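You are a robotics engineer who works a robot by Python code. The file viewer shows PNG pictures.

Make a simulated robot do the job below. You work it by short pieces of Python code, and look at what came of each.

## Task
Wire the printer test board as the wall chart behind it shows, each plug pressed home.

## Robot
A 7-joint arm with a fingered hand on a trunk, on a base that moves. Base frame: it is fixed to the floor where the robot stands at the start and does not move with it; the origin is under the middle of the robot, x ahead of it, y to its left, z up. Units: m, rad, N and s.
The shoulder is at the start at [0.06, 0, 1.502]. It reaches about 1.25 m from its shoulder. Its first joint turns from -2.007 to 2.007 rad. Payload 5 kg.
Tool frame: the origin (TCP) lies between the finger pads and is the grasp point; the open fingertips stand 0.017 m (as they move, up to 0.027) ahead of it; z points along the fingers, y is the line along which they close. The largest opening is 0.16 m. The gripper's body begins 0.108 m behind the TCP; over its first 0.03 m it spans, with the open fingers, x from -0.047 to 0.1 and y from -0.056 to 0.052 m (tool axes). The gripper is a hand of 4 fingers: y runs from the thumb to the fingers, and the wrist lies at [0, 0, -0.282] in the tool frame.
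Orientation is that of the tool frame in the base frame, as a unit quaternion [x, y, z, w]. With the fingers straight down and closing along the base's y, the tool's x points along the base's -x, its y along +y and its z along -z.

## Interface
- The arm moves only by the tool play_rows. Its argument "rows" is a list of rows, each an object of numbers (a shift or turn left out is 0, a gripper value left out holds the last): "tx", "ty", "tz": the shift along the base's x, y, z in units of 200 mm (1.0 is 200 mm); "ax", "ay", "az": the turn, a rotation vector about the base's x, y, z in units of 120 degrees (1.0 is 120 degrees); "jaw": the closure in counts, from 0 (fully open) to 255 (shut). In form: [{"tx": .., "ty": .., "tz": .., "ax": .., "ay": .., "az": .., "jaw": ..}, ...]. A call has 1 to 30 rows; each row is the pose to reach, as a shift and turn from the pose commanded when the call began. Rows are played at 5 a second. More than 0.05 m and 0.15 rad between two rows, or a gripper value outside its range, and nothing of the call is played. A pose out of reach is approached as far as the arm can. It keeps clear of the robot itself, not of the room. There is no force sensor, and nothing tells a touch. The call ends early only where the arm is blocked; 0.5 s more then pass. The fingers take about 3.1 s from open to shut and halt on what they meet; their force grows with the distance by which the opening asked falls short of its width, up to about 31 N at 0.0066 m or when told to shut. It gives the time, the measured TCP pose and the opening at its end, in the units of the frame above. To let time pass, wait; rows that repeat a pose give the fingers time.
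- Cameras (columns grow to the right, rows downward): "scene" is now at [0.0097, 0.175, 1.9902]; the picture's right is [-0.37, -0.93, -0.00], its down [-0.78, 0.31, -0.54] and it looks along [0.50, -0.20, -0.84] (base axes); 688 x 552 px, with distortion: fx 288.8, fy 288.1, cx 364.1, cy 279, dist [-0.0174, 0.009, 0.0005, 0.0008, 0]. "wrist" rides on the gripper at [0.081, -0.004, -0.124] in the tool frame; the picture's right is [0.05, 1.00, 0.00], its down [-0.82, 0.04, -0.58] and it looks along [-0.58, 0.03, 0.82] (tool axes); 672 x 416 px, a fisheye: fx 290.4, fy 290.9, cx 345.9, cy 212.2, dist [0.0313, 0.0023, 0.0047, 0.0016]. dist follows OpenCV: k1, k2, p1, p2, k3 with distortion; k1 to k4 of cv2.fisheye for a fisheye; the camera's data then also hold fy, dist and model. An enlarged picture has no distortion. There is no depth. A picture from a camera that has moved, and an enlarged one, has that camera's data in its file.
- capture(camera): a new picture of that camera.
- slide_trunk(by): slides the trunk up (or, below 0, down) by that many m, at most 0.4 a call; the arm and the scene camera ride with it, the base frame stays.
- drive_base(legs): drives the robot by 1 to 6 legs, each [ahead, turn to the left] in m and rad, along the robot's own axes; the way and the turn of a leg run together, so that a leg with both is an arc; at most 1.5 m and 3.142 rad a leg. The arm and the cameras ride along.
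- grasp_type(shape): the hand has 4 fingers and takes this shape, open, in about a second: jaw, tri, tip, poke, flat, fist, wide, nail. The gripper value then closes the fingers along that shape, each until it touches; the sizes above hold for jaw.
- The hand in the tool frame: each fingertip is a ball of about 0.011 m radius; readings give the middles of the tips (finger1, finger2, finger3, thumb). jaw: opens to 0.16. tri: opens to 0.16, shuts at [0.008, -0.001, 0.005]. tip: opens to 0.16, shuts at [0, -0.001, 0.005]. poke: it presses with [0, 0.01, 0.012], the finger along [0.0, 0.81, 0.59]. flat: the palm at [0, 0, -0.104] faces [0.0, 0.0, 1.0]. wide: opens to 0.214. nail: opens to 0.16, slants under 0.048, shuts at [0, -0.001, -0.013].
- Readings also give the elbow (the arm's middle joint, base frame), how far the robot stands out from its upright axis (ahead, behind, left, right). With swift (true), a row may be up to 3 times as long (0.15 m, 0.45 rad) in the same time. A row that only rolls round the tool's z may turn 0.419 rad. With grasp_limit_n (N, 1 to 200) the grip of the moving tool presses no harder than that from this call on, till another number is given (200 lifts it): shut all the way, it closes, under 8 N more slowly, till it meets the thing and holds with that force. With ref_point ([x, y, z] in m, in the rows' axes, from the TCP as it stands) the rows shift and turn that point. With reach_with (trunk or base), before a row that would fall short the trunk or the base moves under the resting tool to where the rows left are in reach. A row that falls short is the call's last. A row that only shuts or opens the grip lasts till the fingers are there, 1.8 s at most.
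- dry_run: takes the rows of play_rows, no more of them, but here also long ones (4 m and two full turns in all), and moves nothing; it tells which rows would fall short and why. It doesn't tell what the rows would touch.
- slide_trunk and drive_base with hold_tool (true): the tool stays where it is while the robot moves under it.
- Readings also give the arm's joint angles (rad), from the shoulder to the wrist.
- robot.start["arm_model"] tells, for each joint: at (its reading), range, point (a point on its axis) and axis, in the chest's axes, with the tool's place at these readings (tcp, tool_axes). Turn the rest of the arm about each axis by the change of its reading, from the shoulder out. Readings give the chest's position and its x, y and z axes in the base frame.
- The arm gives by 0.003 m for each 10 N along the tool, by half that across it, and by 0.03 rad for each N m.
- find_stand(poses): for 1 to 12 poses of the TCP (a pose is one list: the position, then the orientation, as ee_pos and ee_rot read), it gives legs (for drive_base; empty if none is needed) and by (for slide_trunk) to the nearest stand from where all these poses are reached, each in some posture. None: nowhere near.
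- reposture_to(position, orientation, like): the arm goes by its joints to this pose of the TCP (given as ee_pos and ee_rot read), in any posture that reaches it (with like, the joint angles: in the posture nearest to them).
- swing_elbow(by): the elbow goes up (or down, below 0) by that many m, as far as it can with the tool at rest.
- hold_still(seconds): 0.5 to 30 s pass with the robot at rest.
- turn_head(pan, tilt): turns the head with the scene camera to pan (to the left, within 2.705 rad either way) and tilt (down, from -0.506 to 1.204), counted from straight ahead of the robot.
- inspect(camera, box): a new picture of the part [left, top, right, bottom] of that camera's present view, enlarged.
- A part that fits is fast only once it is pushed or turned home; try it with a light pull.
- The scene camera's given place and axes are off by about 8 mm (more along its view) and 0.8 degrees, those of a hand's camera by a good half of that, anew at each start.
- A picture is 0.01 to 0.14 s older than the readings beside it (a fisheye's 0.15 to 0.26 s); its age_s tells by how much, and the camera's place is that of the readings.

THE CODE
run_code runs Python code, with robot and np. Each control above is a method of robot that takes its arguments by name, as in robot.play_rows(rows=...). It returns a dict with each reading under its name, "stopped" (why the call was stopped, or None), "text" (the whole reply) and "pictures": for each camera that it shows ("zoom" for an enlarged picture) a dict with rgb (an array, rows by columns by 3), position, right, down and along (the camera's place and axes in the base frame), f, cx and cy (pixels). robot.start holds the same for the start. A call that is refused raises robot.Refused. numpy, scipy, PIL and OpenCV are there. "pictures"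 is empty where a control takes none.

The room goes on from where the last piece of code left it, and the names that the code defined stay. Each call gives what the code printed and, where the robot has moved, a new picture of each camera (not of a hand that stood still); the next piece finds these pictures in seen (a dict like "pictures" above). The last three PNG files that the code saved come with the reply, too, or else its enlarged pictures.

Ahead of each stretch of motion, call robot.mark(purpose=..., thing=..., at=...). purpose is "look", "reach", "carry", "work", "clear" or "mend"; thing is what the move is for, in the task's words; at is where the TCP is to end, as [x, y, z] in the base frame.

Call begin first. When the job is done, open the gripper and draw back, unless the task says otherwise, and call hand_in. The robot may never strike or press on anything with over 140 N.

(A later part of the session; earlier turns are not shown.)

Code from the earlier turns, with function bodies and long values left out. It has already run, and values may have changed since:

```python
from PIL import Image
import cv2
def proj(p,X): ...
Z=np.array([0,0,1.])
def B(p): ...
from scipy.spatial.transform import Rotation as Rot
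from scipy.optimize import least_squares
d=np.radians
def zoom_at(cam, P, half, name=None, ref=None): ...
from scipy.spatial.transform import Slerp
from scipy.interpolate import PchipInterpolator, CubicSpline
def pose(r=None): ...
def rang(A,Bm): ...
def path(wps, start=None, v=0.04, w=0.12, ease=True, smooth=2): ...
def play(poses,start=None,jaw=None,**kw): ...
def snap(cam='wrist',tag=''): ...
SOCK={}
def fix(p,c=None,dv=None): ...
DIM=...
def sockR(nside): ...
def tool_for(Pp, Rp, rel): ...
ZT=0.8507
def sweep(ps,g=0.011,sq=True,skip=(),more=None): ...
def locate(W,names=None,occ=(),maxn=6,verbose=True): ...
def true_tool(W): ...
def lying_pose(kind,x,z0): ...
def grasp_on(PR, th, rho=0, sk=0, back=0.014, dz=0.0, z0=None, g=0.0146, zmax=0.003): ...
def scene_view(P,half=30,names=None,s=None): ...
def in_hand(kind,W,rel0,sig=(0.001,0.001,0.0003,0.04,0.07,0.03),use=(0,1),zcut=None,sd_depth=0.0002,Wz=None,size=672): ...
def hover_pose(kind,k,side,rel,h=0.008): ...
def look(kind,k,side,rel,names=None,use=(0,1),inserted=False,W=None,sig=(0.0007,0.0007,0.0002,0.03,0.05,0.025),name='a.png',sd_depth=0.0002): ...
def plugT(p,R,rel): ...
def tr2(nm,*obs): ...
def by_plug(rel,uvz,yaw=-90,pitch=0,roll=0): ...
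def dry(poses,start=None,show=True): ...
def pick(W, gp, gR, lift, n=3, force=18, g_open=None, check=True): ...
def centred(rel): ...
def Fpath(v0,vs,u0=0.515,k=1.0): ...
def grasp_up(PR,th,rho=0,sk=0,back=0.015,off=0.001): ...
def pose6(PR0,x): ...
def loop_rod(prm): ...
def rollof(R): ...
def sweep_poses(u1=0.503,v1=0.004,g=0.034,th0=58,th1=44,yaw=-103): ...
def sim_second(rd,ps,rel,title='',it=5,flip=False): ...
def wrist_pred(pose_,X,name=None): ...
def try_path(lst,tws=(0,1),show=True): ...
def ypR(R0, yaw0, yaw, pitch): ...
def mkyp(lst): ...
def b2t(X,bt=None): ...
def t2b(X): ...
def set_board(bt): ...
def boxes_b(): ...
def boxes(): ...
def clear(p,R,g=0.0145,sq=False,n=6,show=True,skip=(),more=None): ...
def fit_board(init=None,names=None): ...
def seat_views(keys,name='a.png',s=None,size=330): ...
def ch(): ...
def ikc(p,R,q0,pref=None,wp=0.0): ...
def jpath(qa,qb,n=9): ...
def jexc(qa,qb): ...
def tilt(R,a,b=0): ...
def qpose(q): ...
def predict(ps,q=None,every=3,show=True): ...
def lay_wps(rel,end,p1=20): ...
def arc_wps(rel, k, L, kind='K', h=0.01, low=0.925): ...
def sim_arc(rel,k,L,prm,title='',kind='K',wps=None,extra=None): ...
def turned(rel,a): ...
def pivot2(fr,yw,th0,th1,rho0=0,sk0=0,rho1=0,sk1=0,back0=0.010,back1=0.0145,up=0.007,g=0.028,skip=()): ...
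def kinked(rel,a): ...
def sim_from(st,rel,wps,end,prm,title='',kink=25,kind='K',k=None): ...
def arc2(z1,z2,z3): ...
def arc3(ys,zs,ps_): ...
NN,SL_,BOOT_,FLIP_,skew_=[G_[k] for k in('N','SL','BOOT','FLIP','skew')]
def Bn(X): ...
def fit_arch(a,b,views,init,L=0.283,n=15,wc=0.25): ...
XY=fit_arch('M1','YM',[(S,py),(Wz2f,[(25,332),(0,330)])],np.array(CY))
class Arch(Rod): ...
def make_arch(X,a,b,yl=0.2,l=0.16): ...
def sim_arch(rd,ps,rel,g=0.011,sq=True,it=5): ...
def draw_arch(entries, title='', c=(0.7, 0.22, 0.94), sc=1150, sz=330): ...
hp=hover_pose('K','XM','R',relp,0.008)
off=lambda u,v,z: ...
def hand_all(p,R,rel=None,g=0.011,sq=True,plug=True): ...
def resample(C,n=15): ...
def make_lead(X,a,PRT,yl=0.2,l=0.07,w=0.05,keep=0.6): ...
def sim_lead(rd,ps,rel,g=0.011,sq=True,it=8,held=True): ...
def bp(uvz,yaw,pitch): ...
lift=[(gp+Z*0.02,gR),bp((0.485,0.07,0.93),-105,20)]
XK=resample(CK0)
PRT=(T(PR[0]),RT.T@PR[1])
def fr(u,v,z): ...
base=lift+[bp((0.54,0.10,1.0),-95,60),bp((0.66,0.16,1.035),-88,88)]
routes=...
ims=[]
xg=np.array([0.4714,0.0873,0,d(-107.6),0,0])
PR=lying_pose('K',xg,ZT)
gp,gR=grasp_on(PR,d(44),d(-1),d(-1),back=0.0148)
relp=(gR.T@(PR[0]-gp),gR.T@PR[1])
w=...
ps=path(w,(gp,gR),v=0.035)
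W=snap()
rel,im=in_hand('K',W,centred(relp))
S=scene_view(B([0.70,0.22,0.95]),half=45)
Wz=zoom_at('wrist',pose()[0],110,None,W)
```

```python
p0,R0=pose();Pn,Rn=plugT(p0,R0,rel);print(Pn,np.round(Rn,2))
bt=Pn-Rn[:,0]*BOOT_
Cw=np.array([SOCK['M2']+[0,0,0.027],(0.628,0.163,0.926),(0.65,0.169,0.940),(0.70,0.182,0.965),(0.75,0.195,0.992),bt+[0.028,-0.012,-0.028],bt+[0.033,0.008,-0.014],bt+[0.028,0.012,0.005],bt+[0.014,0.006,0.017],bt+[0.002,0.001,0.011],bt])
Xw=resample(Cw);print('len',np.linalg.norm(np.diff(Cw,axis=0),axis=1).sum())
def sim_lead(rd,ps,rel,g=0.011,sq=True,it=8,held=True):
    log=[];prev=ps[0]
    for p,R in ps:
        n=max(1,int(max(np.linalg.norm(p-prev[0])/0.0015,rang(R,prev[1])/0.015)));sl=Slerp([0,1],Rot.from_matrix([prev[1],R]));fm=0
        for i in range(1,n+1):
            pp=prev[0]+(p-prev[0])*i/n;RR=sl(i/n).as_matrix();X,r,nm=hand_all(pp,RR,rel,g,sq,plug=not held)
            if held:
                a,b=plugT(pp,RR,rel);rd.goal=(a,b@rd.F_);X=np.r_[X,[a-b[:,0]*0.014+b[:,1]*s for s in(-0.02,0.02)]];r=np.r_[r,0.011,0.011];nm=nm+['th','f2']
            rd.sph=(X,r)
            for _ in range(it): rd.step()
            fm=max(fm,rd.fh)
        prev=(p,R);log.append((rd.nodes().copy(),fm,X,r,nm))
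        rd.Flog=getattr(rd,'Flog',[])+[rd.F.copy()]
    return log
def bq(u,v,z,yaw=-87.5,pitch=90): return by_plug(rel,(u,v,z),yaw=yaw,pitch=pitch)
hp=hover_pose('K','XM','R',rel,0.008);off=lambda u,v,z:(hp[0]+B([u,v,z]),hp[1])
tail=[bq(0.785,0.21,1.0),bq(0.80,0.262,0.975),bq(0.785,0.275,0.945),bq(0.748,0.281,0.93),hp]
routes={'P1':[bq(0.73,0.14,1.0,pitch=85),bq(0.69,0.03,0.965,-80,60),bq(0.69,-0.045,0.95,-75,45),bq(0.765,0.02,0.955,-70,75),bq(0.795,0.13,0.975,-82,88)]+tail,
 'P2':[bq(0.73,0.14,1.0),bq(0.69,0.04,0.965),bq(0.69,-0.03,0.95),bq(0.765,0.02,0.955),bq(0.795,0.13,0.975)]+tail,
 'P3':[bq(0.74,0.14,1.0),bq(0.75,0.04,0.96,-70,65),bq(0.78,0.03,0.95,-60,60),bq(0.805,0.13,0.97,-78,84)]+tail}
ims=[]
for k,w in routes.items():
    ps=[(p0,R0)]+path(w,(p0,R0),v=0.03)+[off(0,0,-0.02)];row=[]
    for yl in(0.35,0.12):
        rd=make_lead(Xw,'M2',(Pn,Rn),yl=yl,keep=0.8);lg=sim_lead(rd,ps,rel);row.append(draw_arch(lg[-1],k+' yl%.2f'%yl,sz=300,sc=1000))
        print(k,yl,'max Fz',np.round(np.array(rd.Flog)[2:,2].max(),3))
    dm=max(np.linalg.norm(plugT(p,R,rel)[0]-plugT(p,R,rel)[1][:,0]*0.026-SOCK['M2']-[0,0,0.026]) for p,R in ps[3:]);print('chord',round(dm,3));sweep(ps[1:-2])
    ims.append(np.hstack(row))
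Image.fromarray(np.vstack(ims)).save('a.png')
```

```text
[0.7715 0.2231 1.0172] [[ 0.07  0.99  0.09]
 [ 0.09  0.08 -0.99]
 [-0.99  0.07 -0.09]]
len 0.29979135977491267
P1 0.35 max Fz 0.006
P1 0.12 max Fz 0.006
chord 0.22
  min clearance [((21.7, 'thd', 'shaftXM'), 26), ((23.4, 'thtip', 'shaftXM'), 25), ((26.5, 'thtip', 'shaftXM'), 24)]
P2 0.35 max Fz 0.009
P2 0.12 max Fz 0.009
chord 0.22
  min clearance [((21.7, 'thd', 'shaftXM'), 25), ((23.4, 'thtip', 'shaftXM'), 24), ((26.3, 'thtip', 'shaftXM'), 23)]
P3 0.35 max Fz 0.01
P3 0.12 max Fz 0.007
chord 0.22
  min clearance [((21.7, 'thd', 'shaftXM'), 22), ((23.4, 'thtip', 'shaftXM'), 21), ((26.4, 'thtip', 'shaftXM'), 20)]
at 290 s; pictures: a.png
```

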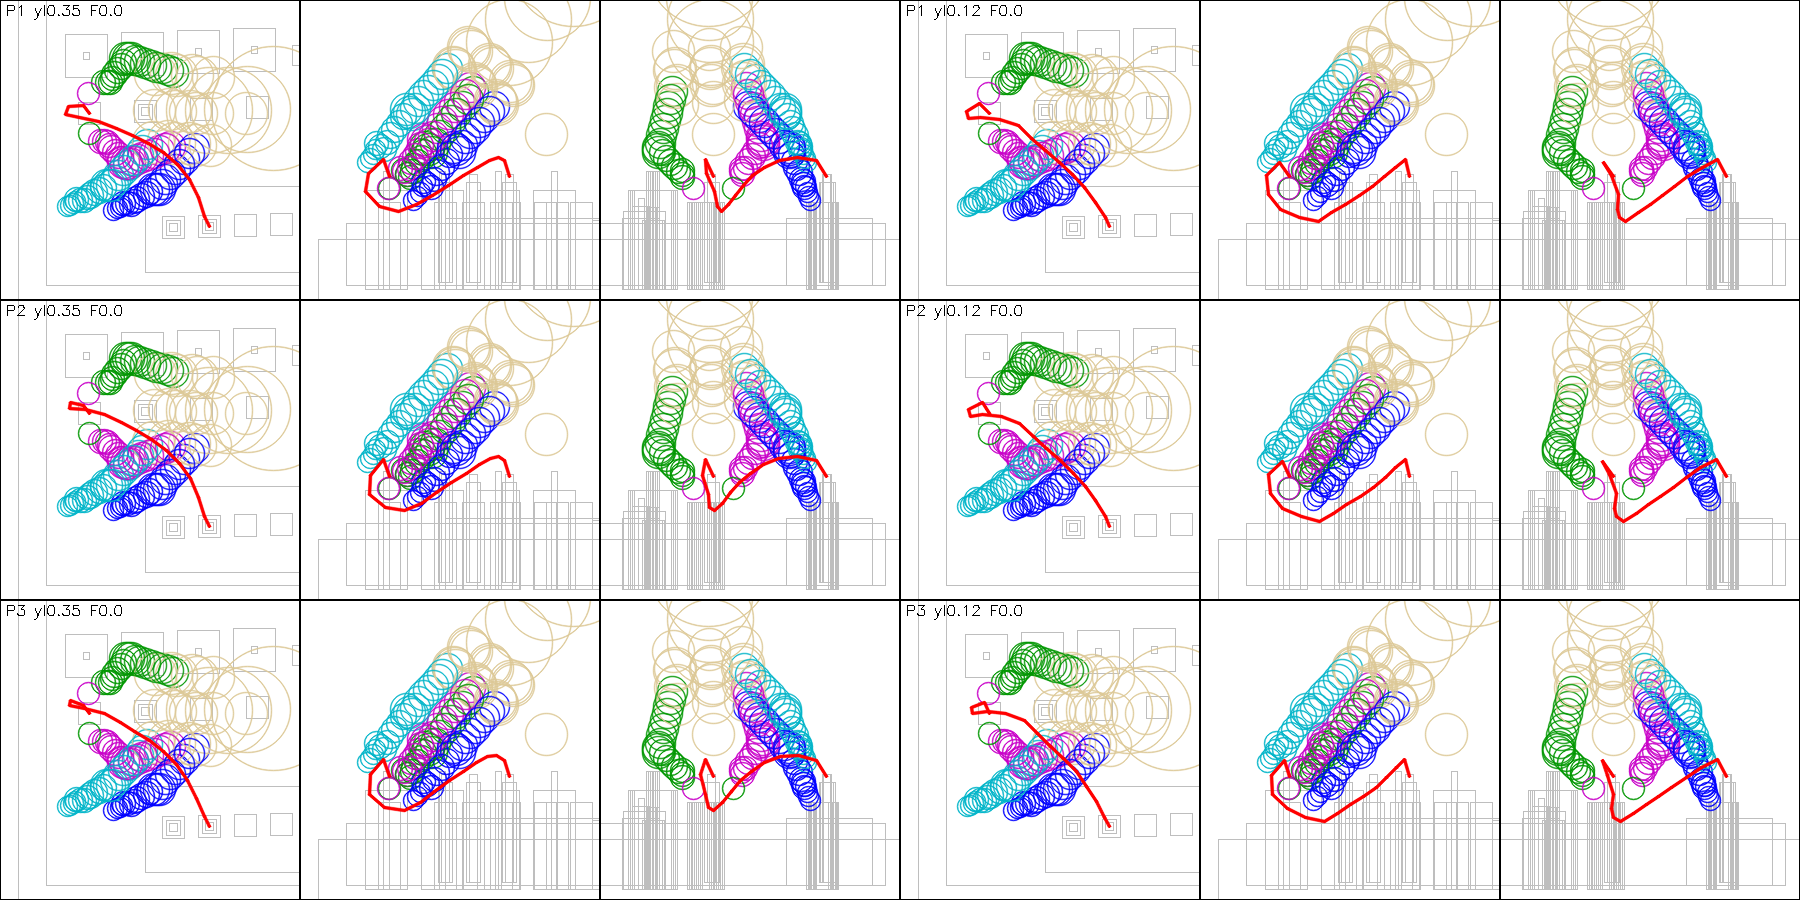

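```python
def draw_seq(lg,title,every=3,c=(0.68,0.1,0.95),sc=800,sz=400):
    tiles=[]
    for ax in((1,0),(1,2)):
        im=np.full((sz,sz,3),255,np.uint8);f=lambda p:(int(sz/2-(p[ax[0]]-c[ax[0]])*sc),int(sz/2-(p[ax[1]]-c[ax[1]])*sc))
        for k,(lo,hi) in boxes().items():
            if 'wall' not in k: cv2.rectangle(im,f(lo),f(hi),(210,210,210),1)
        for i,l in enumerate(lg):
            if i%every==0 or i==len(lg)-1:
                col=cv2.applyColorMap(np.uint8([[255*i/len(lg)]]),cv2.COLORMAP_JET)[0,0][::-1].tolist();cv2.polylines(im,[np.array([f(x) for x in l[0]])],False,col,2 if i==len(lg)-1 else 1,cv2.LINE_AA);cv2.circle(im,f(l[0][-1]),3,col,-1)
        tiles.append(im)
    cv2.putText(tiles[0],title,(5,15),0,0.5,(0,0,0),1);return np.hstack(tiles)
low=[bq(0.79,0.19,0.965),bq(0.80,0.262,0.96),bq(0.785,0.275,0.945),bq(0.748,0.281,0.93),hp]
routes={'P4':[bq(0.73,0.13,1.0,pitch=80),bq(0.69,0.0,0.965,-80,45),bq(0.67,-0.12,0.94,-80,15),bq(0.76,-0.045,0.945,-65,45),bq(0.815,0.08,0.955,-72,78)]+low,
 'P5':[bq(0.73,0.13,1.0,pitch=80),bq(0.69,0.0,0.965,-80,45),bq(0.67,-0.135,0.94,-80,12),bq(0.77,-0.06,0.945,-60,40),bq(0.825,0.07,0.955,-65,72),bq(0.81,0.17,0.985,-84,88),bq(0.80,0.24,0.985)]+low[2:]}
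ims=[]
for k,w in routes.items():
    ps=[(p0,R0)]+path(w,(p0,R0),v=0.03)+[off(0,0,-0.02)]
    for yl in(0.35,0.12):
        rd=make_lead(Xw,'M2',(Pn,Rn),yl=yl,keep=0.6);lg=sim_lead(rd,ps,rel);ims.append(np.hstack([draw_seq(lg,k+' yl%.2f'%yl,sz=330,sc=680),draw_arch(lg[-1],'',sz=330,sc=1000)]))
    dm=max(np.linalg.norm(plugT(p,R,rel)[0]-plugT(p,R,rel)[1][:,0]*0.026-SOCK['M2']-[0,0,0.026]) for p,R in ps[3:]);print('chord',round(dm,3));sweep(ps[1:-2])
Image.fromarray(np.vstack(ims)).save('a.png')
```

```text
chord 0.261
  min clearance [((21.8, 'thd', 'shaftXM'), 32), ((23.4, 'thtip', 'shaftXM'), 31), ((27.0, 'thtip', 'shaftXM'), 30)]
chord 0.276
  min clearance [((21.8, 'thd', 'shaftXM'), 33), ((23.3, 'thtip', 'shaftXM'), 32), ((27.1, 'thtip', 'shaftXM'), 31)]
at 290 s; pictures: a.png
```

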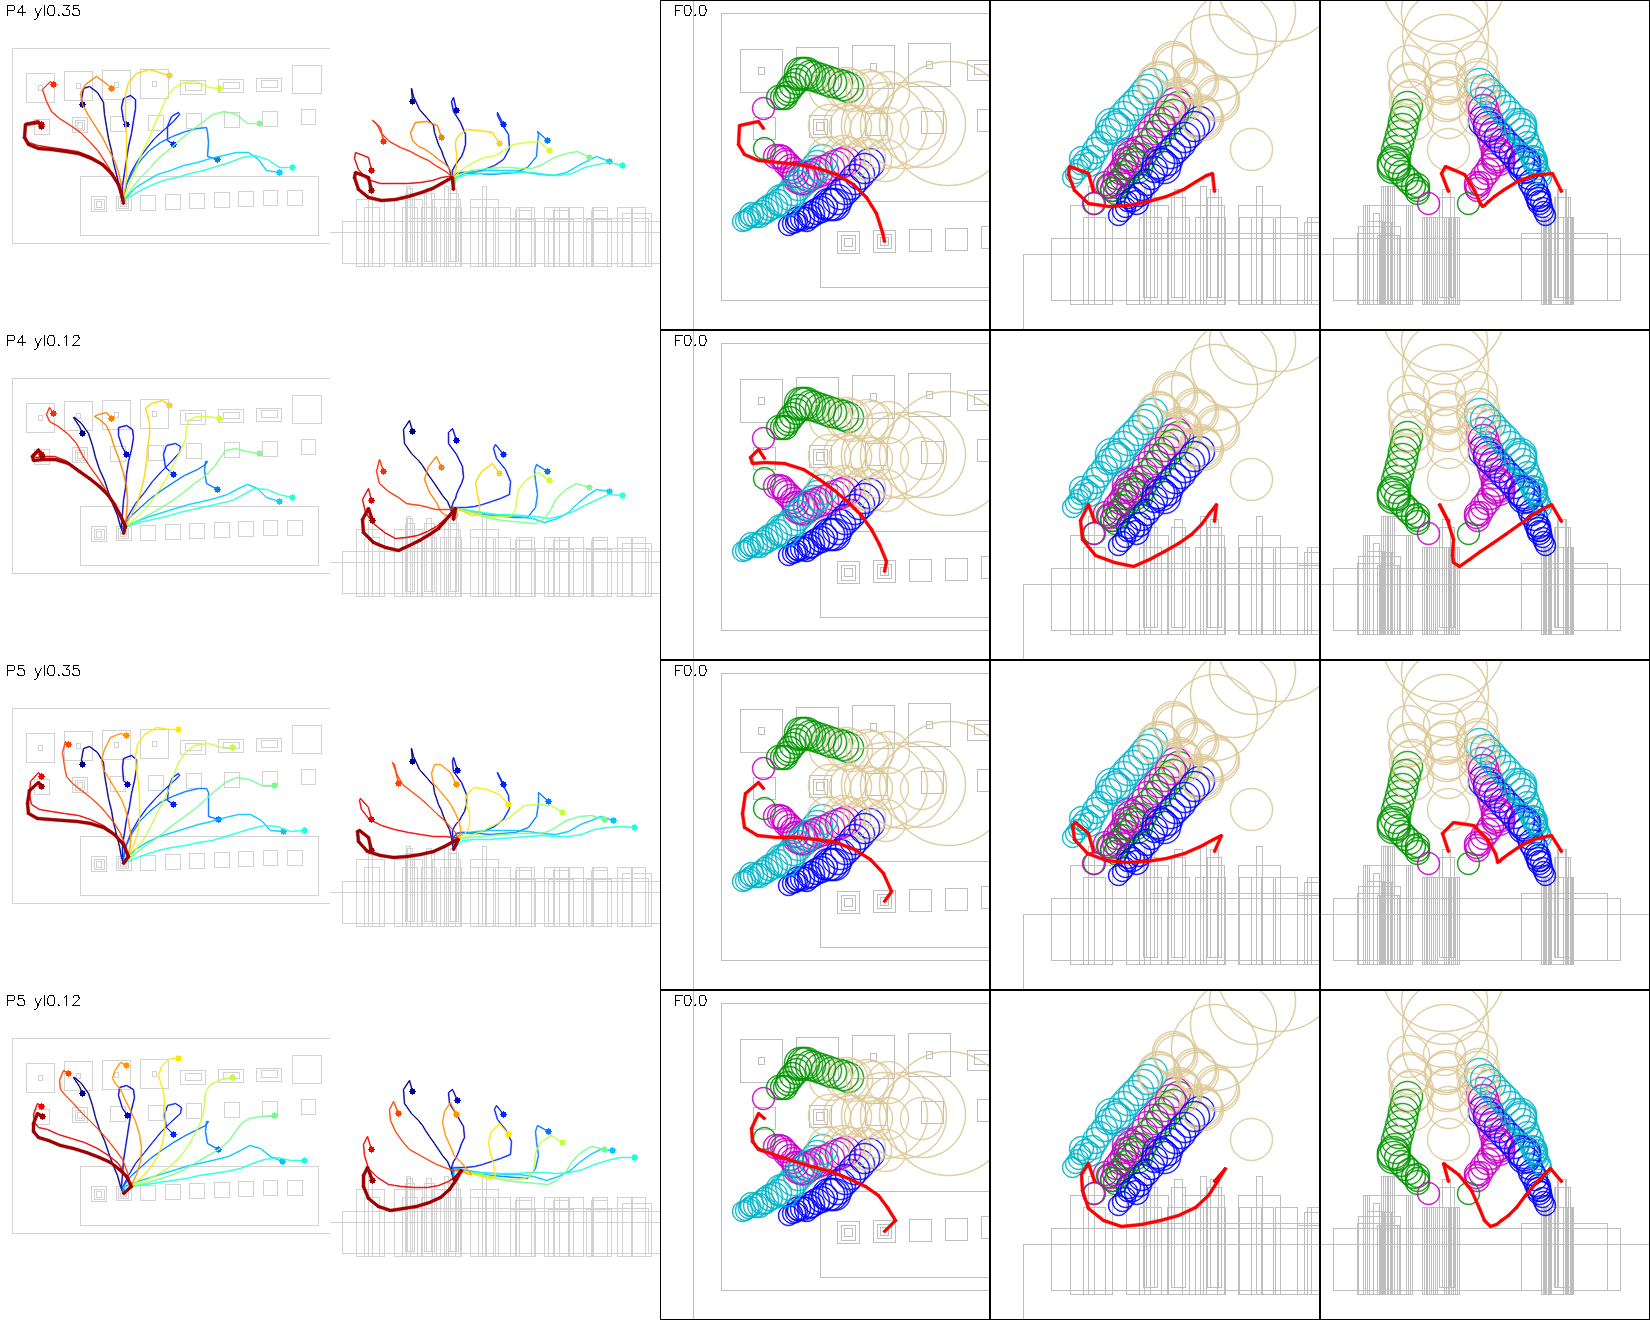

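```python
w=[bq(0.735,0.15,0.995,pitch=86),bq(0.70,-0.01,0.96,-80,55)]
ps=path(w,v=0.035);sweep(ps);predict(ps,show=False)
robot.mark(purpose='mend',thing='X MOTOR lead: slip the cable off the thumb',at=list(ps[-1][0]))
if dry(ps): play(ps,None,255)
S=scene_view(B([0.67,0.12,0.93]),half=50);Image.fromarray(S['rgb']).save('b.png');seat_views(['M1','M2'])
```

```text
min clearance [((77.2, 'f1tip', 'P1'), 8), ((78.0, 'f1tip', 'S3'), 7), ((79.5, 'f1tip', 'bootM2'), 2)]
  elbow max v -0.33 max u 0.49  min q6 0.77  q7 -2.39..-2.29  q5 -1.18..-0.93
t 291.8 stop None uvz [ 0.6989 -0.0075  0.9803] gap 0.0087 q [0.955, 1.045, 1.208, 2.112, -1.196, 0.965, -2.286] elbow [ 0.44 -0.33  1.49] chest z 1.2535
 err mm [ 0.6 -2.2 -0.3] rot [ 0.0042 -0.0067  0.0027]
scene ['ZM', 'HEAT', 'M3', 'M4', 'S1', 'S2', 'S3', 'P1', 'P2'] [-0.09  0.01 -0.17  0.1   0.15  0.19]
at 292 s; pictures: scene, wrist, b.png, a.png
```

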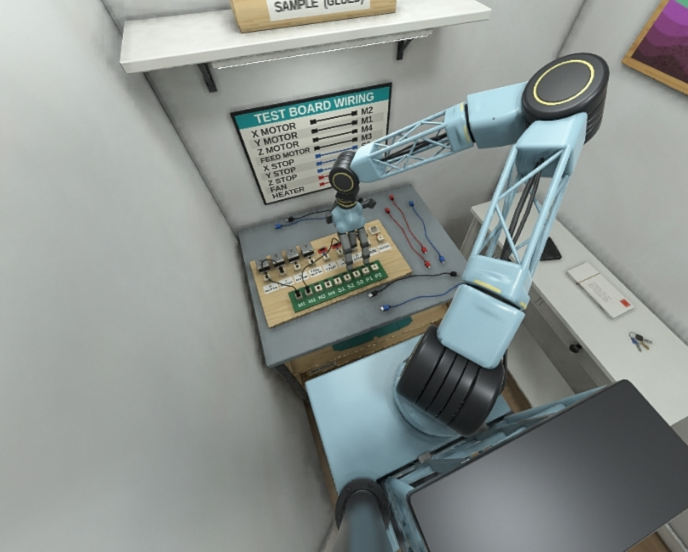

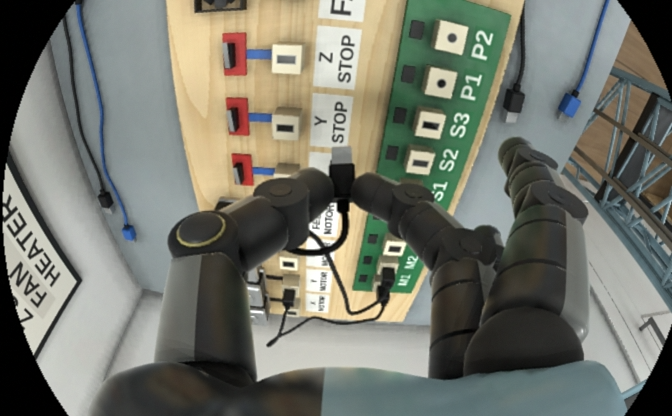

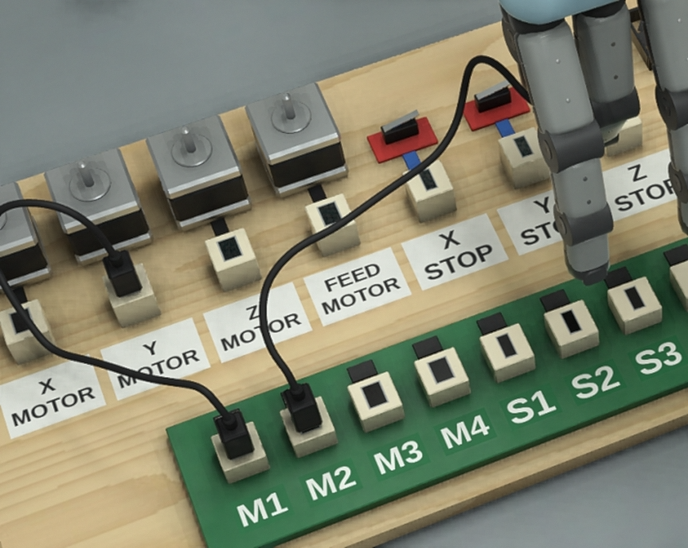

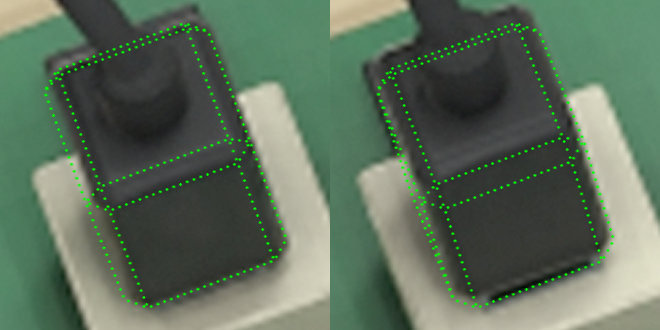

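```python
W=snap();locate(W,verbose=True);Wf=fix(W,None,W['dv'])
Wz=zoom_at('wrist',B([0.69,0.08,0.95]),85,None,W);Image.fromarray((255*(Wz['rgb']/255.)**0.7).astype(np.uint8)).save('c.png');Wzf=fix(Wz,None,W['dv'])
```

```text
cam  ZS:31/0.06 P2:22/0.07 P1:21/0.08 YS:30/0.14 S3:22/0.07 S2:24/0.05 dv [-0.15  2.39  0.71 -2.76  0.09 -0.79] sd [0.37 0.3  0.14]
at 292 s; pictures: c.png
```

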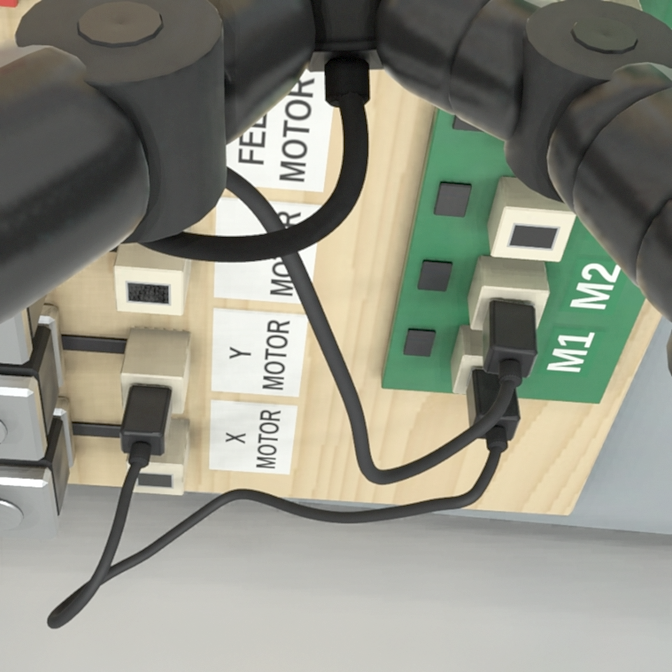

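```python
def fit_cable(A,ta,Bb,tb,views,init,L=0.283,n=15,wc=0.4):
    l=L/(n-1);cs=resample(np.array(init),n);dn=[(q,np.array(p,float)) for q,p in views]
    def f(x):
        X=np.r_[[A],x.reshape(-1,3),[Bb]];D=np.diff(X,axis=0);ln=np.linalg.norm(D,axis=1);t=np.r_[[ta],D/ln[:,None],[tb]]
        r=[(ln-l)/0.0004,np.diff(t,axis=0).ravel()/wc];Xd=CubicSpline(np.arange(n),X)(np.linspace(0,n-1,500))
        for q,p in dn:
            uv=proj(q,Bn(Xd));r.append(np.linalg.norm(p[:,None]-uv[None],axis=2).min(1)/4)
        return np.concatenate(r)
    s=least_squares(f,cs[1:-1].ravel(),x_scale=0.01,max_nfev=200);print('cost',round(s.cost,1));return np.r_[[A],s.x.reshape(-1,3),[Bb]]
p0,R0=true_tool(W);Pn,Rn=plugT(p0,R0,rel);bt=Pn-Rn[:,0]*BOOT_
ps_=[(280,360),(264,320),(266,282),(290,250),(340,222),(390,188),(432,158),(456,122),(466,80),(480,60),(500,70),(525,97)]
pw_=[(490,420),(440,455),(385,476),(365,455),(345,390),(315,315),(285,245),(255,195),(230,178),(150,240),(220,250),(290,243),(335,210),(353,160)]
A=SOCK['M2']+[0,0,0.028]
Xw=fit_cable(A,[0,0,1],bt,Rn[:,0],[(S,ps_),(Wzf,pw_)],[A,(0.64,0.165,0.935),(0.67,0.16,0.95),(0.69,0.11,0.945),(0.72,0.05,0.94),(0.74,0.03,0.96),(0.735,0.02,0.995),(0.71,0.018,0.998),bt]);print(np.round(Xw,3))
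p0,R0=pose()
def chord(ps): return np.round([np.linalg.norm(plugT(p,R,rel)[0]-plugT(p,R,rel)[1][:,0]*0.026-SOCK['M2']-[0,0,0.04]) for p,R in ps],3)
end=[bq(0.81,0.262,0.95),bq(0.775,0.279,0.942),bq(0.748,0.281,0.93),hp]
routes={'Q1':[bq(0.73,-0.10,0.94,-75,20),bq(0.81,-0.045,0.94,-68,15),bq(0.87,0.06,0.945,-68,30),bq(0.865,0.16,0.95,-80,70),bq(0.84,0.225,0.952)]+end,
 'Q2':[bq(0.745,-0.085,0.94,-70,25),bq(0.815,-0.025,0.94,-62,30),bq(0.86,0.075,0.945,-62,50),bq(0.855,0.16,0.95,-78,78),bq(0.835,0.225,0.952)]+end}
ims=[];hp=hover_pose('K','XM','R',rel,0.008)
for k,w in routes.items():
    ps=[(p0,R0)]+path(w,(p0,R0),v=0.03)+[off(0,0,-0.02)]
    for yl in(0.35,0.15):
        rd=make_lead(Xw,'M2',(Pn,Rn),yl=yl,keep=0.8);lg=sim_lead(rd,ps,rel,it=14);ims.append(np.hstack([draw_seq(lg,k+' yl%.2f'%yl,sz=330,sc=680),draw_arch(lg[-1],'',sz=330,sc=1000)]))
    print(chord(ps));sweep(ps[1:-2])
Image.fromarray(np.vstack(ims)).save('a.png');predict(ps)
```

```text
cost 16.8
[[0.623 0.161 0.915]
 [0.637 0.164 0.93 ]
 [0.653 0.164 0.942]
 [0.667 0.155 0.953]
 [0.674 0.137 0.959]
 [0.681 0.118 0.958]
 [0.688 0.099 0.955]
 [0.696 0.081 0.953]
 [0.705 0.063 0.951]
 [0.717 0.047 0.954]
 [0.728 0.034 0.965]
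 [0.731 0.029 0.984]
 [0.719 0.022 0.999]
 [0.7   0.015 0.998]
 [0.697 0.003 0.982]]
[0.183 0.195 0.217 0.235 0.247 0.255 0.258 0.257 0.255 0.255 0.254 0.254 0.254 0.254 0.251 0.25  0.249 0.248 0.247 0.246 0.244 0.241 0.236 0.232
 0.224 0.214 0.198 0.177 0.168 0.165 0.165]
  min clearance [((21.9, 'thd', 'shaftXM'), 27), ((23.5, 'thtip', 'shaftXM'), 26), ((27.3, 'thtip', 'shaftXM'), 25)]
[0.183 0.195 0.217 0.233 0.244 0.251 0.252 0.249 0.247 0.246 0.245 0.244 0.243 0.24  0.239 0.239 0.237 0.235 0.231 0.227 0.223 0.215 0.198 0.177
 0.168 0.165 0.165]
  min clearance [((21.9, 'thd', 'shaftXM'), 23), ((23.5, 'thtip', 'shaftXM'), 22), ((27.5, 'thtip', 'shaftXM'), 21)]
0 [ 0.96  1.05  1.21  2.11 -1.2   0.97 -2.29] [ 0.44 -0.33  1.49] 
3 [ 0.85  0.98  1.08  2.12 -1.41  1.03 -2.22] [ 0.46 -0.29  1.51] 
6 [ 0.69  0.98  0.98  2.09 -1.58  1.14 -2.15] [ 0.5  -0.24  1.51] 
9 [ 0.62  1.06  1.04  1.9  -1.47  1.13 -2.38] [ 0.54 -0.23  1.48] 
12 [ 0.6   1.2   1.17  1.68 -1.24  1.16 -2.6 ] [ 0.56 -0.23  1.42] 
15 [ 0.66  1.31  1.27  1.61 -1.06  1.11 -2.59] [ 0.56 -0.26  1.37] 
18 [ 0.72  1.43  1.33  1.65 -0.96  0.96 -2.49] [ 0.55 -0.29  1.31] 
21 [ 0.7   1.43  1.31  1.79 -0.99  0.75 -2.3 ] [ 0.56 -0.28  1.31] 
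24 [ 0.71  1.4   1.23  1.96 -1.09  0.6  -2.17] [ 0.55 -0.29  1.33] 
26 [ 0.7   1.42  1.18  1.95 -1.12  0.56 -2.17] [ 0.56 -0.29  1.31] 
  elbow max v -0.23 max u 0.56  min q6 0.56  q7 -2.60..-2.11  q5 -1.58..-0.95
at 292 s; pictures: a.png
```

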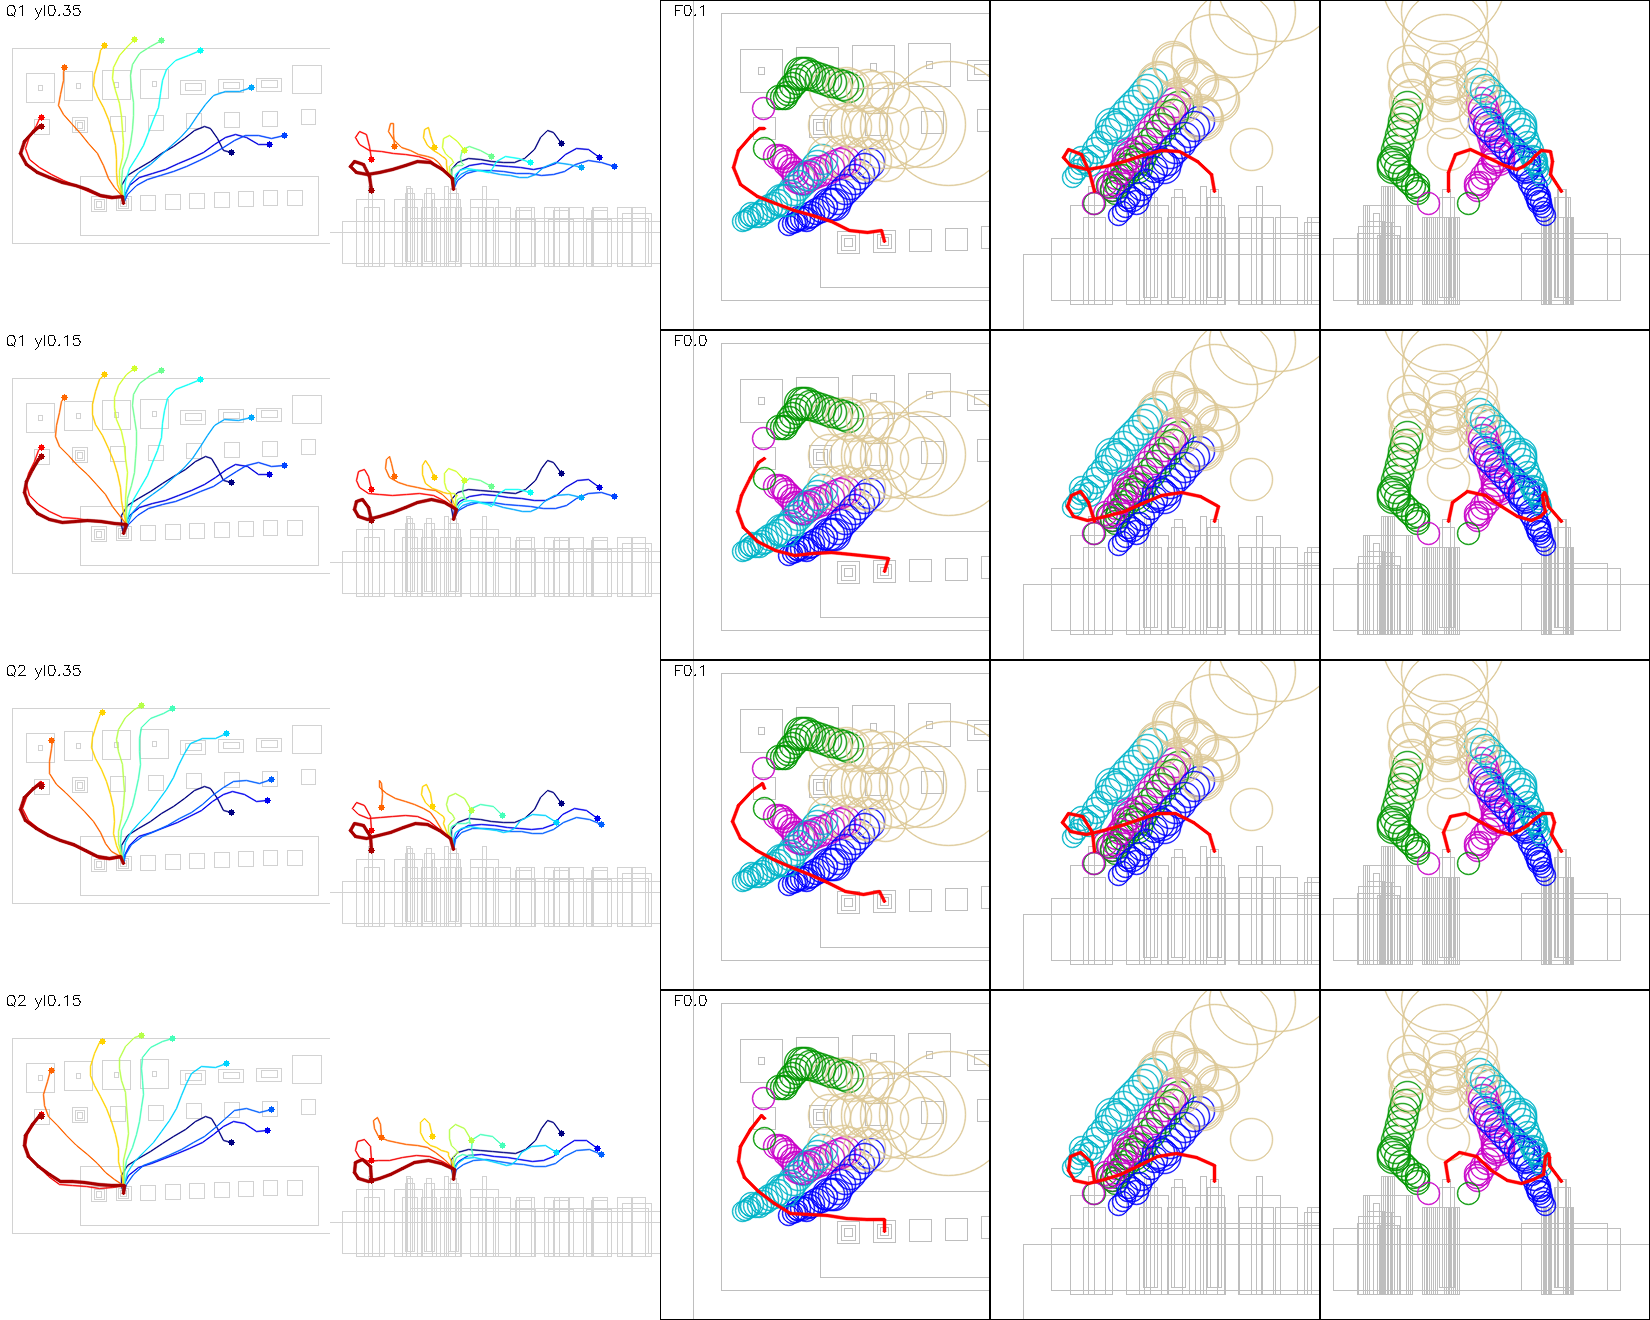

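```python
head=[bq(0.745,-0.085,0.94,-70,25),bq(0.815,-0.025,0.94,-62,30),bq(0.86,0.075,0.945,-62,50)]
routes={'Q2':head+[bq(0.855,0.16,0.95,-78,78),bq(0.835,0.225,0.952)]+end,
 'Q3':head+[bq(0.85,0.16,0.96,-78,78),bq(0.825,0.225,0.975),bq(0.805,0.27,0.965),bq(0.775,0.281,0.942),bq(0.748,0.281,0.93),hp],
 'Q4':head+[bq(0.86,0.15,0.95,-70,70),bq(0.84,0.22,0.952,-70,86),bq(0.81,0.265,0.95,-76,90),bq(0.775,0.279,0.942,-84,90),bq(0.748,0.281,0.93),hp]}
ims=[]
for k,w in routes.items():
    ps=[(p0,R0)]+path(w,(p0,R0),v=0.03)+[off(0,0,-0.02)];row=[]
    for yl in(0.35,0.15):
        ra=make_arch(XY,'M1','YM',l=0.07,yl=yl);ra.w=0.002;la=sim_arch(ra,ps[9:],rel,it=10);row.append(draw_arch(la[-1],k+' maxF %.2f'%max(l[1] for l in la),sz=300,sc=1000))
    ims.append(np.hstack(row));print(chord(ps)[10:]);sweep(ps[1:-2]);dry(ps[1:-1])
Image.fromarray(np.vstack(ims)).save('a.png')
```

```text
[0.245 0.244 0.243 0.24  0.239 0.239 0.237 0.235 0.231 0.227 0.223 0.215 0.198 0.177 0.168 0.165 0.165]
  min clearance [((21.9, 'thd', 'shaftXM'), 23), ((23.5, 'thtip', 'shaftXM'), 22), ((27.5, 'thtip', 'shaftXM'), 21)]
[0.245 0.245 0.242 0.239 0.237 0.235 0.234 0.232 0.228 0.224 0.223 0.219 0.2   0.178 0.168 0.165 0.165]
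  min clearance [((22.0, 'thd', 'shaftXM'), 23), ((23.4, 'thtip', 'shaftXM'), 22), ((28.1, 'thtip', 'shaftXM'), 21)]
[0.245 0.244 0.243 0.241 0.241 0.24  0.236 0.232 0.23  0.225 0.216 0.198 0.177 0.168 0.165 0.165]
  min clearance [((21.9, 'thd', 'shaftXM'), 22), ((23.5, 'thtip', 'shaftXM'), 21), ((27.0, 'thtip', 'shaftXM'), 20)]
at 292 s; pictures: scene, wrist, a.png
```

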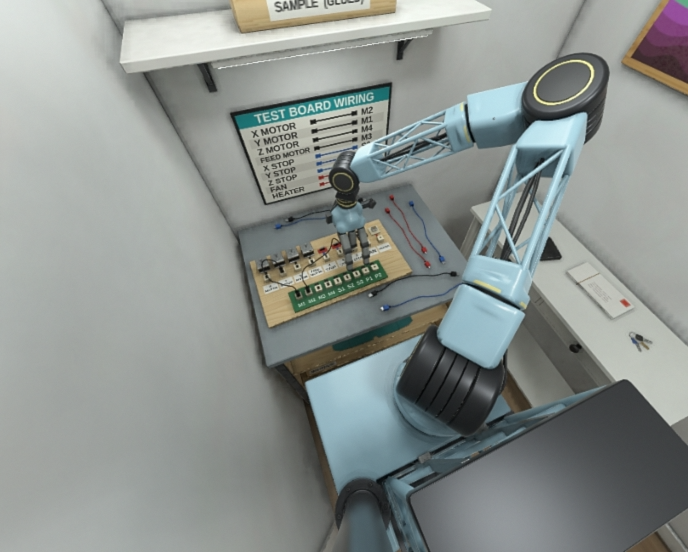

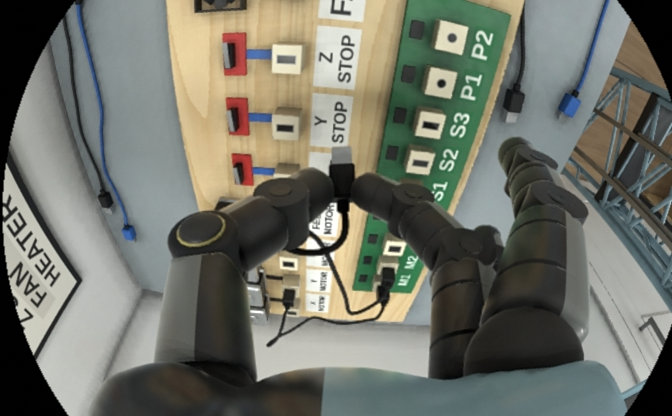

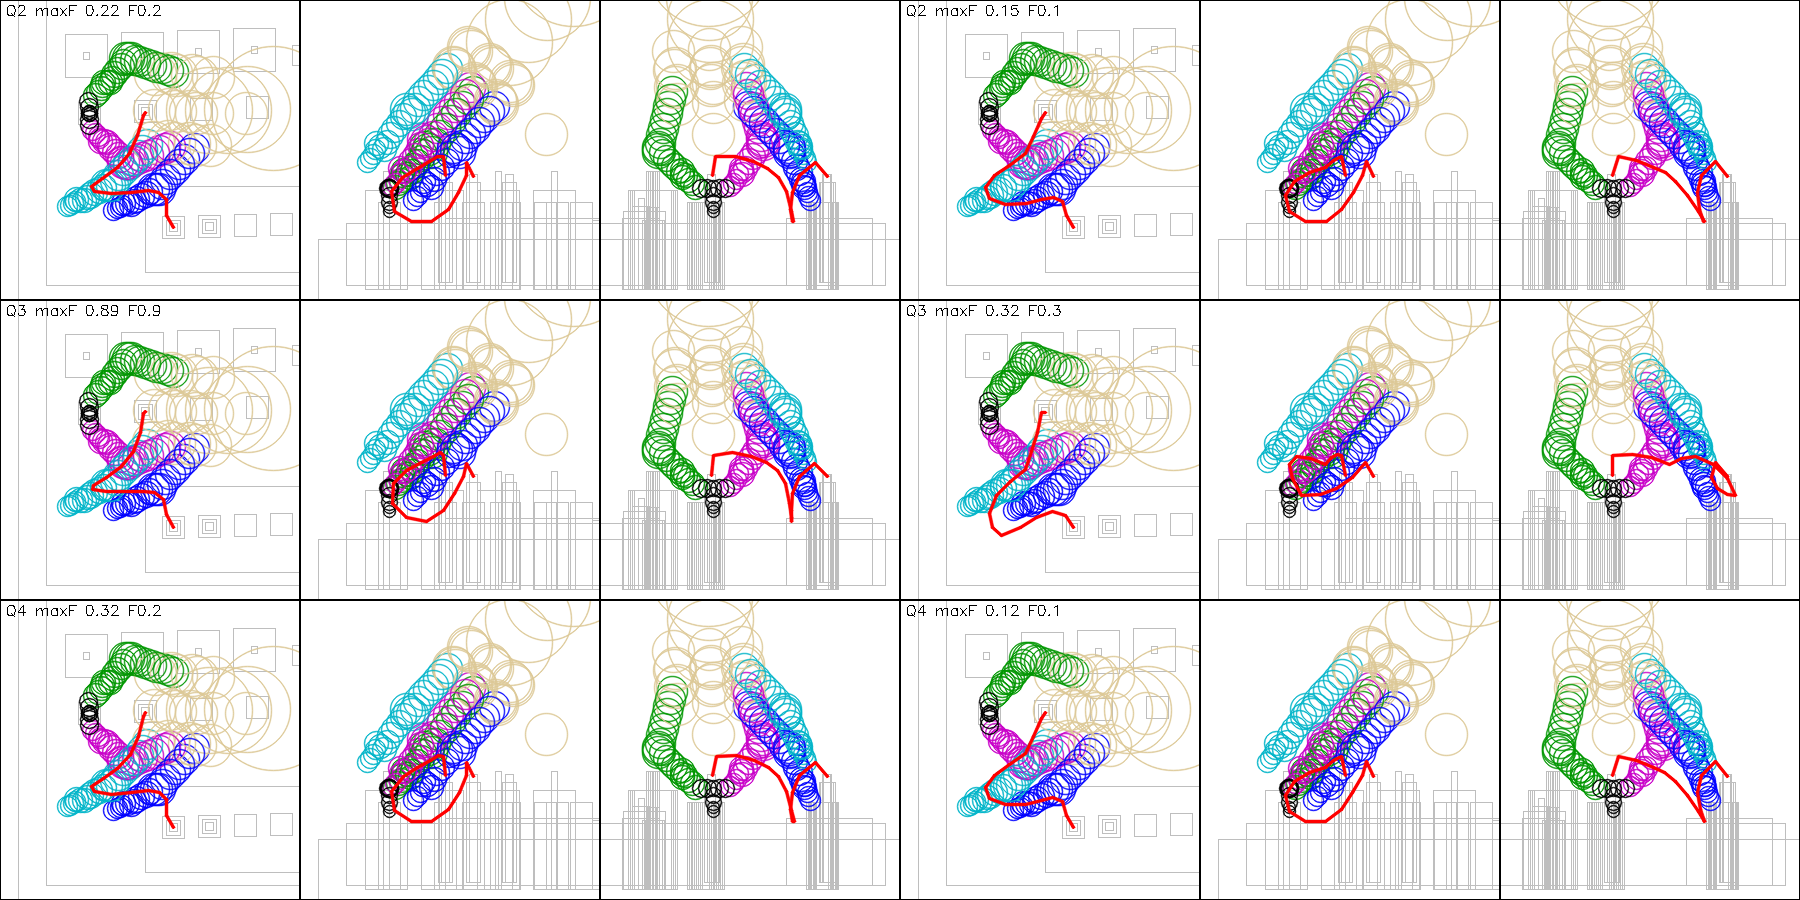

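```python
w=routes['Q4'][:5];ps=path(w,v=0.035);sweep(ps);print(chord(ps))
robot.mark(purpose='carry',thing='X MOTOR lead plug to the X MOTOR socket',at=list(hp[0]))
if dry(ps): play(ps,None,255)
W=snap();rel,im=in_hand('K',W,rel);Image.fromarray(im).save('c.png')
S=scene_view(B([0.72,0.2,0.93]),half=50);Image.fromarray(S['rgb']).save('b.png');seat_views(['M1','M2','YM'])
```

```text
min clearance [((36.4, 'f1tip', 'shaftFM'), 14), ((37.4, 'f3tip', 'P1'), 4), ((38.0, 'f3tip', 'P1'), 5)]
[0.195 0.218 0.234 0.244 0.25  0.252 0.249 0.247 0.245 0.244 0.243 0.241 0.241 0.24  0.236 0.233 0.231 0.23 ]
t 295.8 stop None uvz [0.8453 0.2152 0.9738] gap 0.0087 q [0.627, 1.452, 1.349, 1.532, -0.866, 1.1, -2.721] elbow [ 0.58 -0.25  1.3 ] chest z 1.2508
 err mm [3.9 1.5 1.6] rot [-0.0101  0.0001  0.003 ]
search 0.61 (next -) [  0.1  -0.1  -0.1 -18.    2.1   7.5]
d [-0.03 -0.02  0.05  2.68 -4.74 -0.95] depth 0.06 rms 0.46 n 221
 theta 38.8 rho -5.0 skew 3.6  pinch in plug mm [-15.8   0.3   4.6] tip in tool [13.36 -2.28 28.98]
scene ['ZM', 'FM', 'XS', 'YS', 'ZS', 'FAN', 'HEAT', 'M3', 'M4', 'S1', 'S2', 'S3', 'P1', 'P2'] [-0.02 -0.03 -0.11  0.11  0.2   0.08]
at 297 s; pictures: scene, wrist, c.png, b.png, a.png
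```

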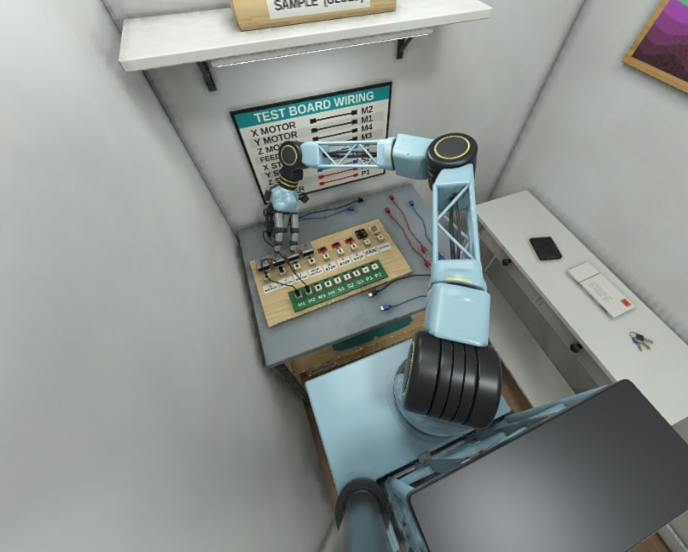

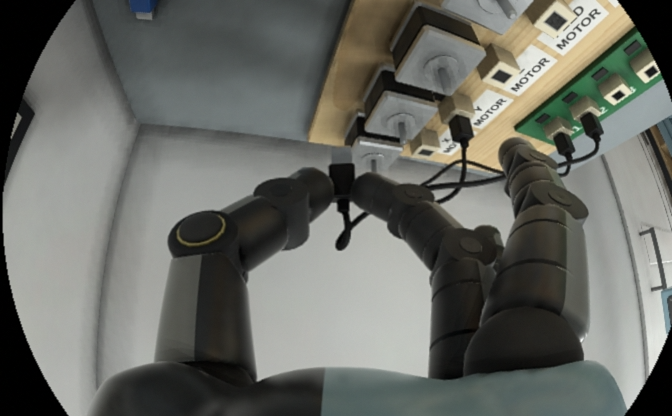

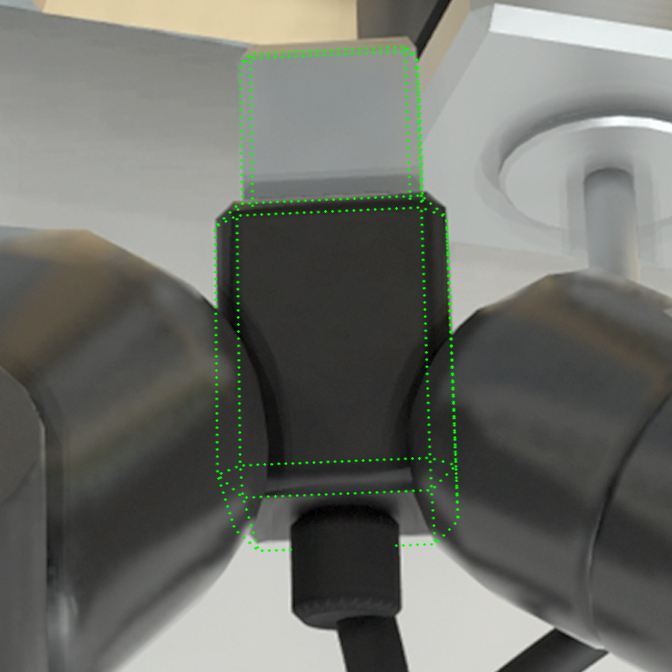

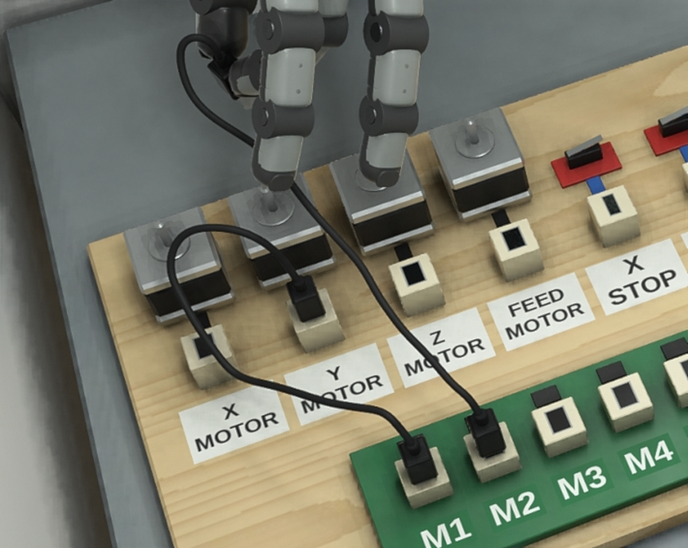

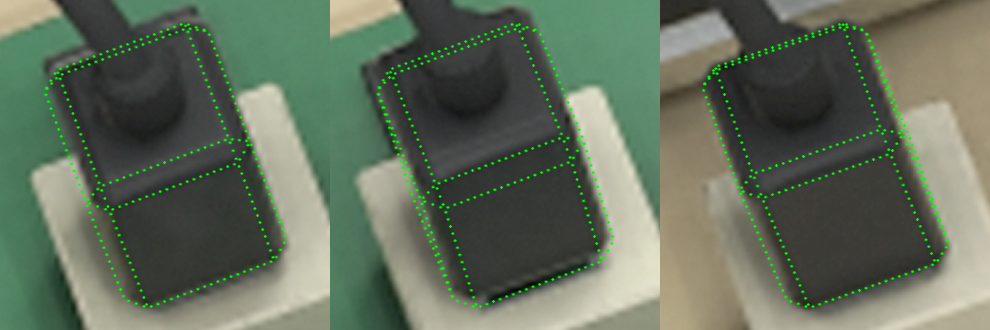

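```python
hp=hover_pose('K','XM','R',rel,0.010);fin=hover_pose('K','XM','R',rel,-DIM['K'][3])
clear(*fin,0.009,True,skip=('XM',));clear(fin[0]+Z*0.002,fin[1],0.017,False,skip=('XM',))
w=[bq(0.81,0.265,0.95,-76,90),bq(0.775,0.279,0.942,-84,90),bq(0.748,0.281,0.93),hp]
ps=path(w,v=0.022);sweep(ps,skip=('XM',));print(chord(ps))
if dry(ps): play(ps+[ps[-1]],None,255)
W,rel=look('K','XM','R',rel,names=['XM','ZM','FM','M3','M4'])
S=scene_view(B([0.69,0.24,0.92]),half=42);Image.fromarray(S['rgb']).save('b.png')
```

```text
[(3.2, 'thdip', 'motXM'), (4.4, 'thpip', 'shaftYM'), (6.8, 'thdip', 'motYM'), (13.4, 'f1tip', 'board'), (14.6, 'thdip', 'shaftXM'), (21.7, 'thdip', 'plugYM')]
   [(2.3, 'thd', 'motXM'), (6.2, 'thpip', 'shaftYM'), (7.1, 'thdip', 'motYM'), (11.8, 'thdip', 'shaftXM'), (18.2, 'f1dip', 'plugM1'), (19.9, 'f1dip', 'bootM1')]
  min clearance [((18.5, 'thtip', 'motXM'), 8), ((22.2, 'thd', 'shaftXM'), 7), ((23.3, 'thtip', 'shaftXM'), 5)]
[0.233 0.228 0.221 0.213 0.2   0.186 0.173 0.167 0.165]
t 298.9 stop None uvz [0.7345 0.2719 0.928 ] gap 0.0087 q [0.7, 1.37, 1.182, 1.967, -1.059, 0.536, -2.182] elbow [ 0.55 -0.29  1.34] chest z 1.255
 err mm [-1.  -1.1 -0.9] rot [ 0.0035 -0.0056  0.0049]
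search 0.62 (next -) [-0.1 -0.1  0.  -5.5 12.8 -1.4]
d [-0.01  0.    0.04  3.35 -0.17  2.62] depth 0.04 rms 0.55 n 208
 theta 38.1 rho -5.2 skew 3.6  pinch in plug mm [-15.7   0.2   4.7] tip in tool [12.96 -2.38 29.16]
cam  dv [0. 0. 0. 0. 0. 0.] sd [1. 1. 1.]
tip - socket mm [-1.88 -1.97  8.87] front [-1.93 -2.17 20.7 ] rot err deg [ 1.   -0.24  0.44]
scene ['ZM', 'FM', 'XS', 'YS', 'ZS', 'FAN', 'HEAT', 'M3', 'M4', 'S1', 'S2', 'S3', 'P1', 'P2'] [-0.05 -0.04 -0.11  0.09  0.15  0.  ]
at 299 s; pictures: scene, wrist, a.png, b.png
```

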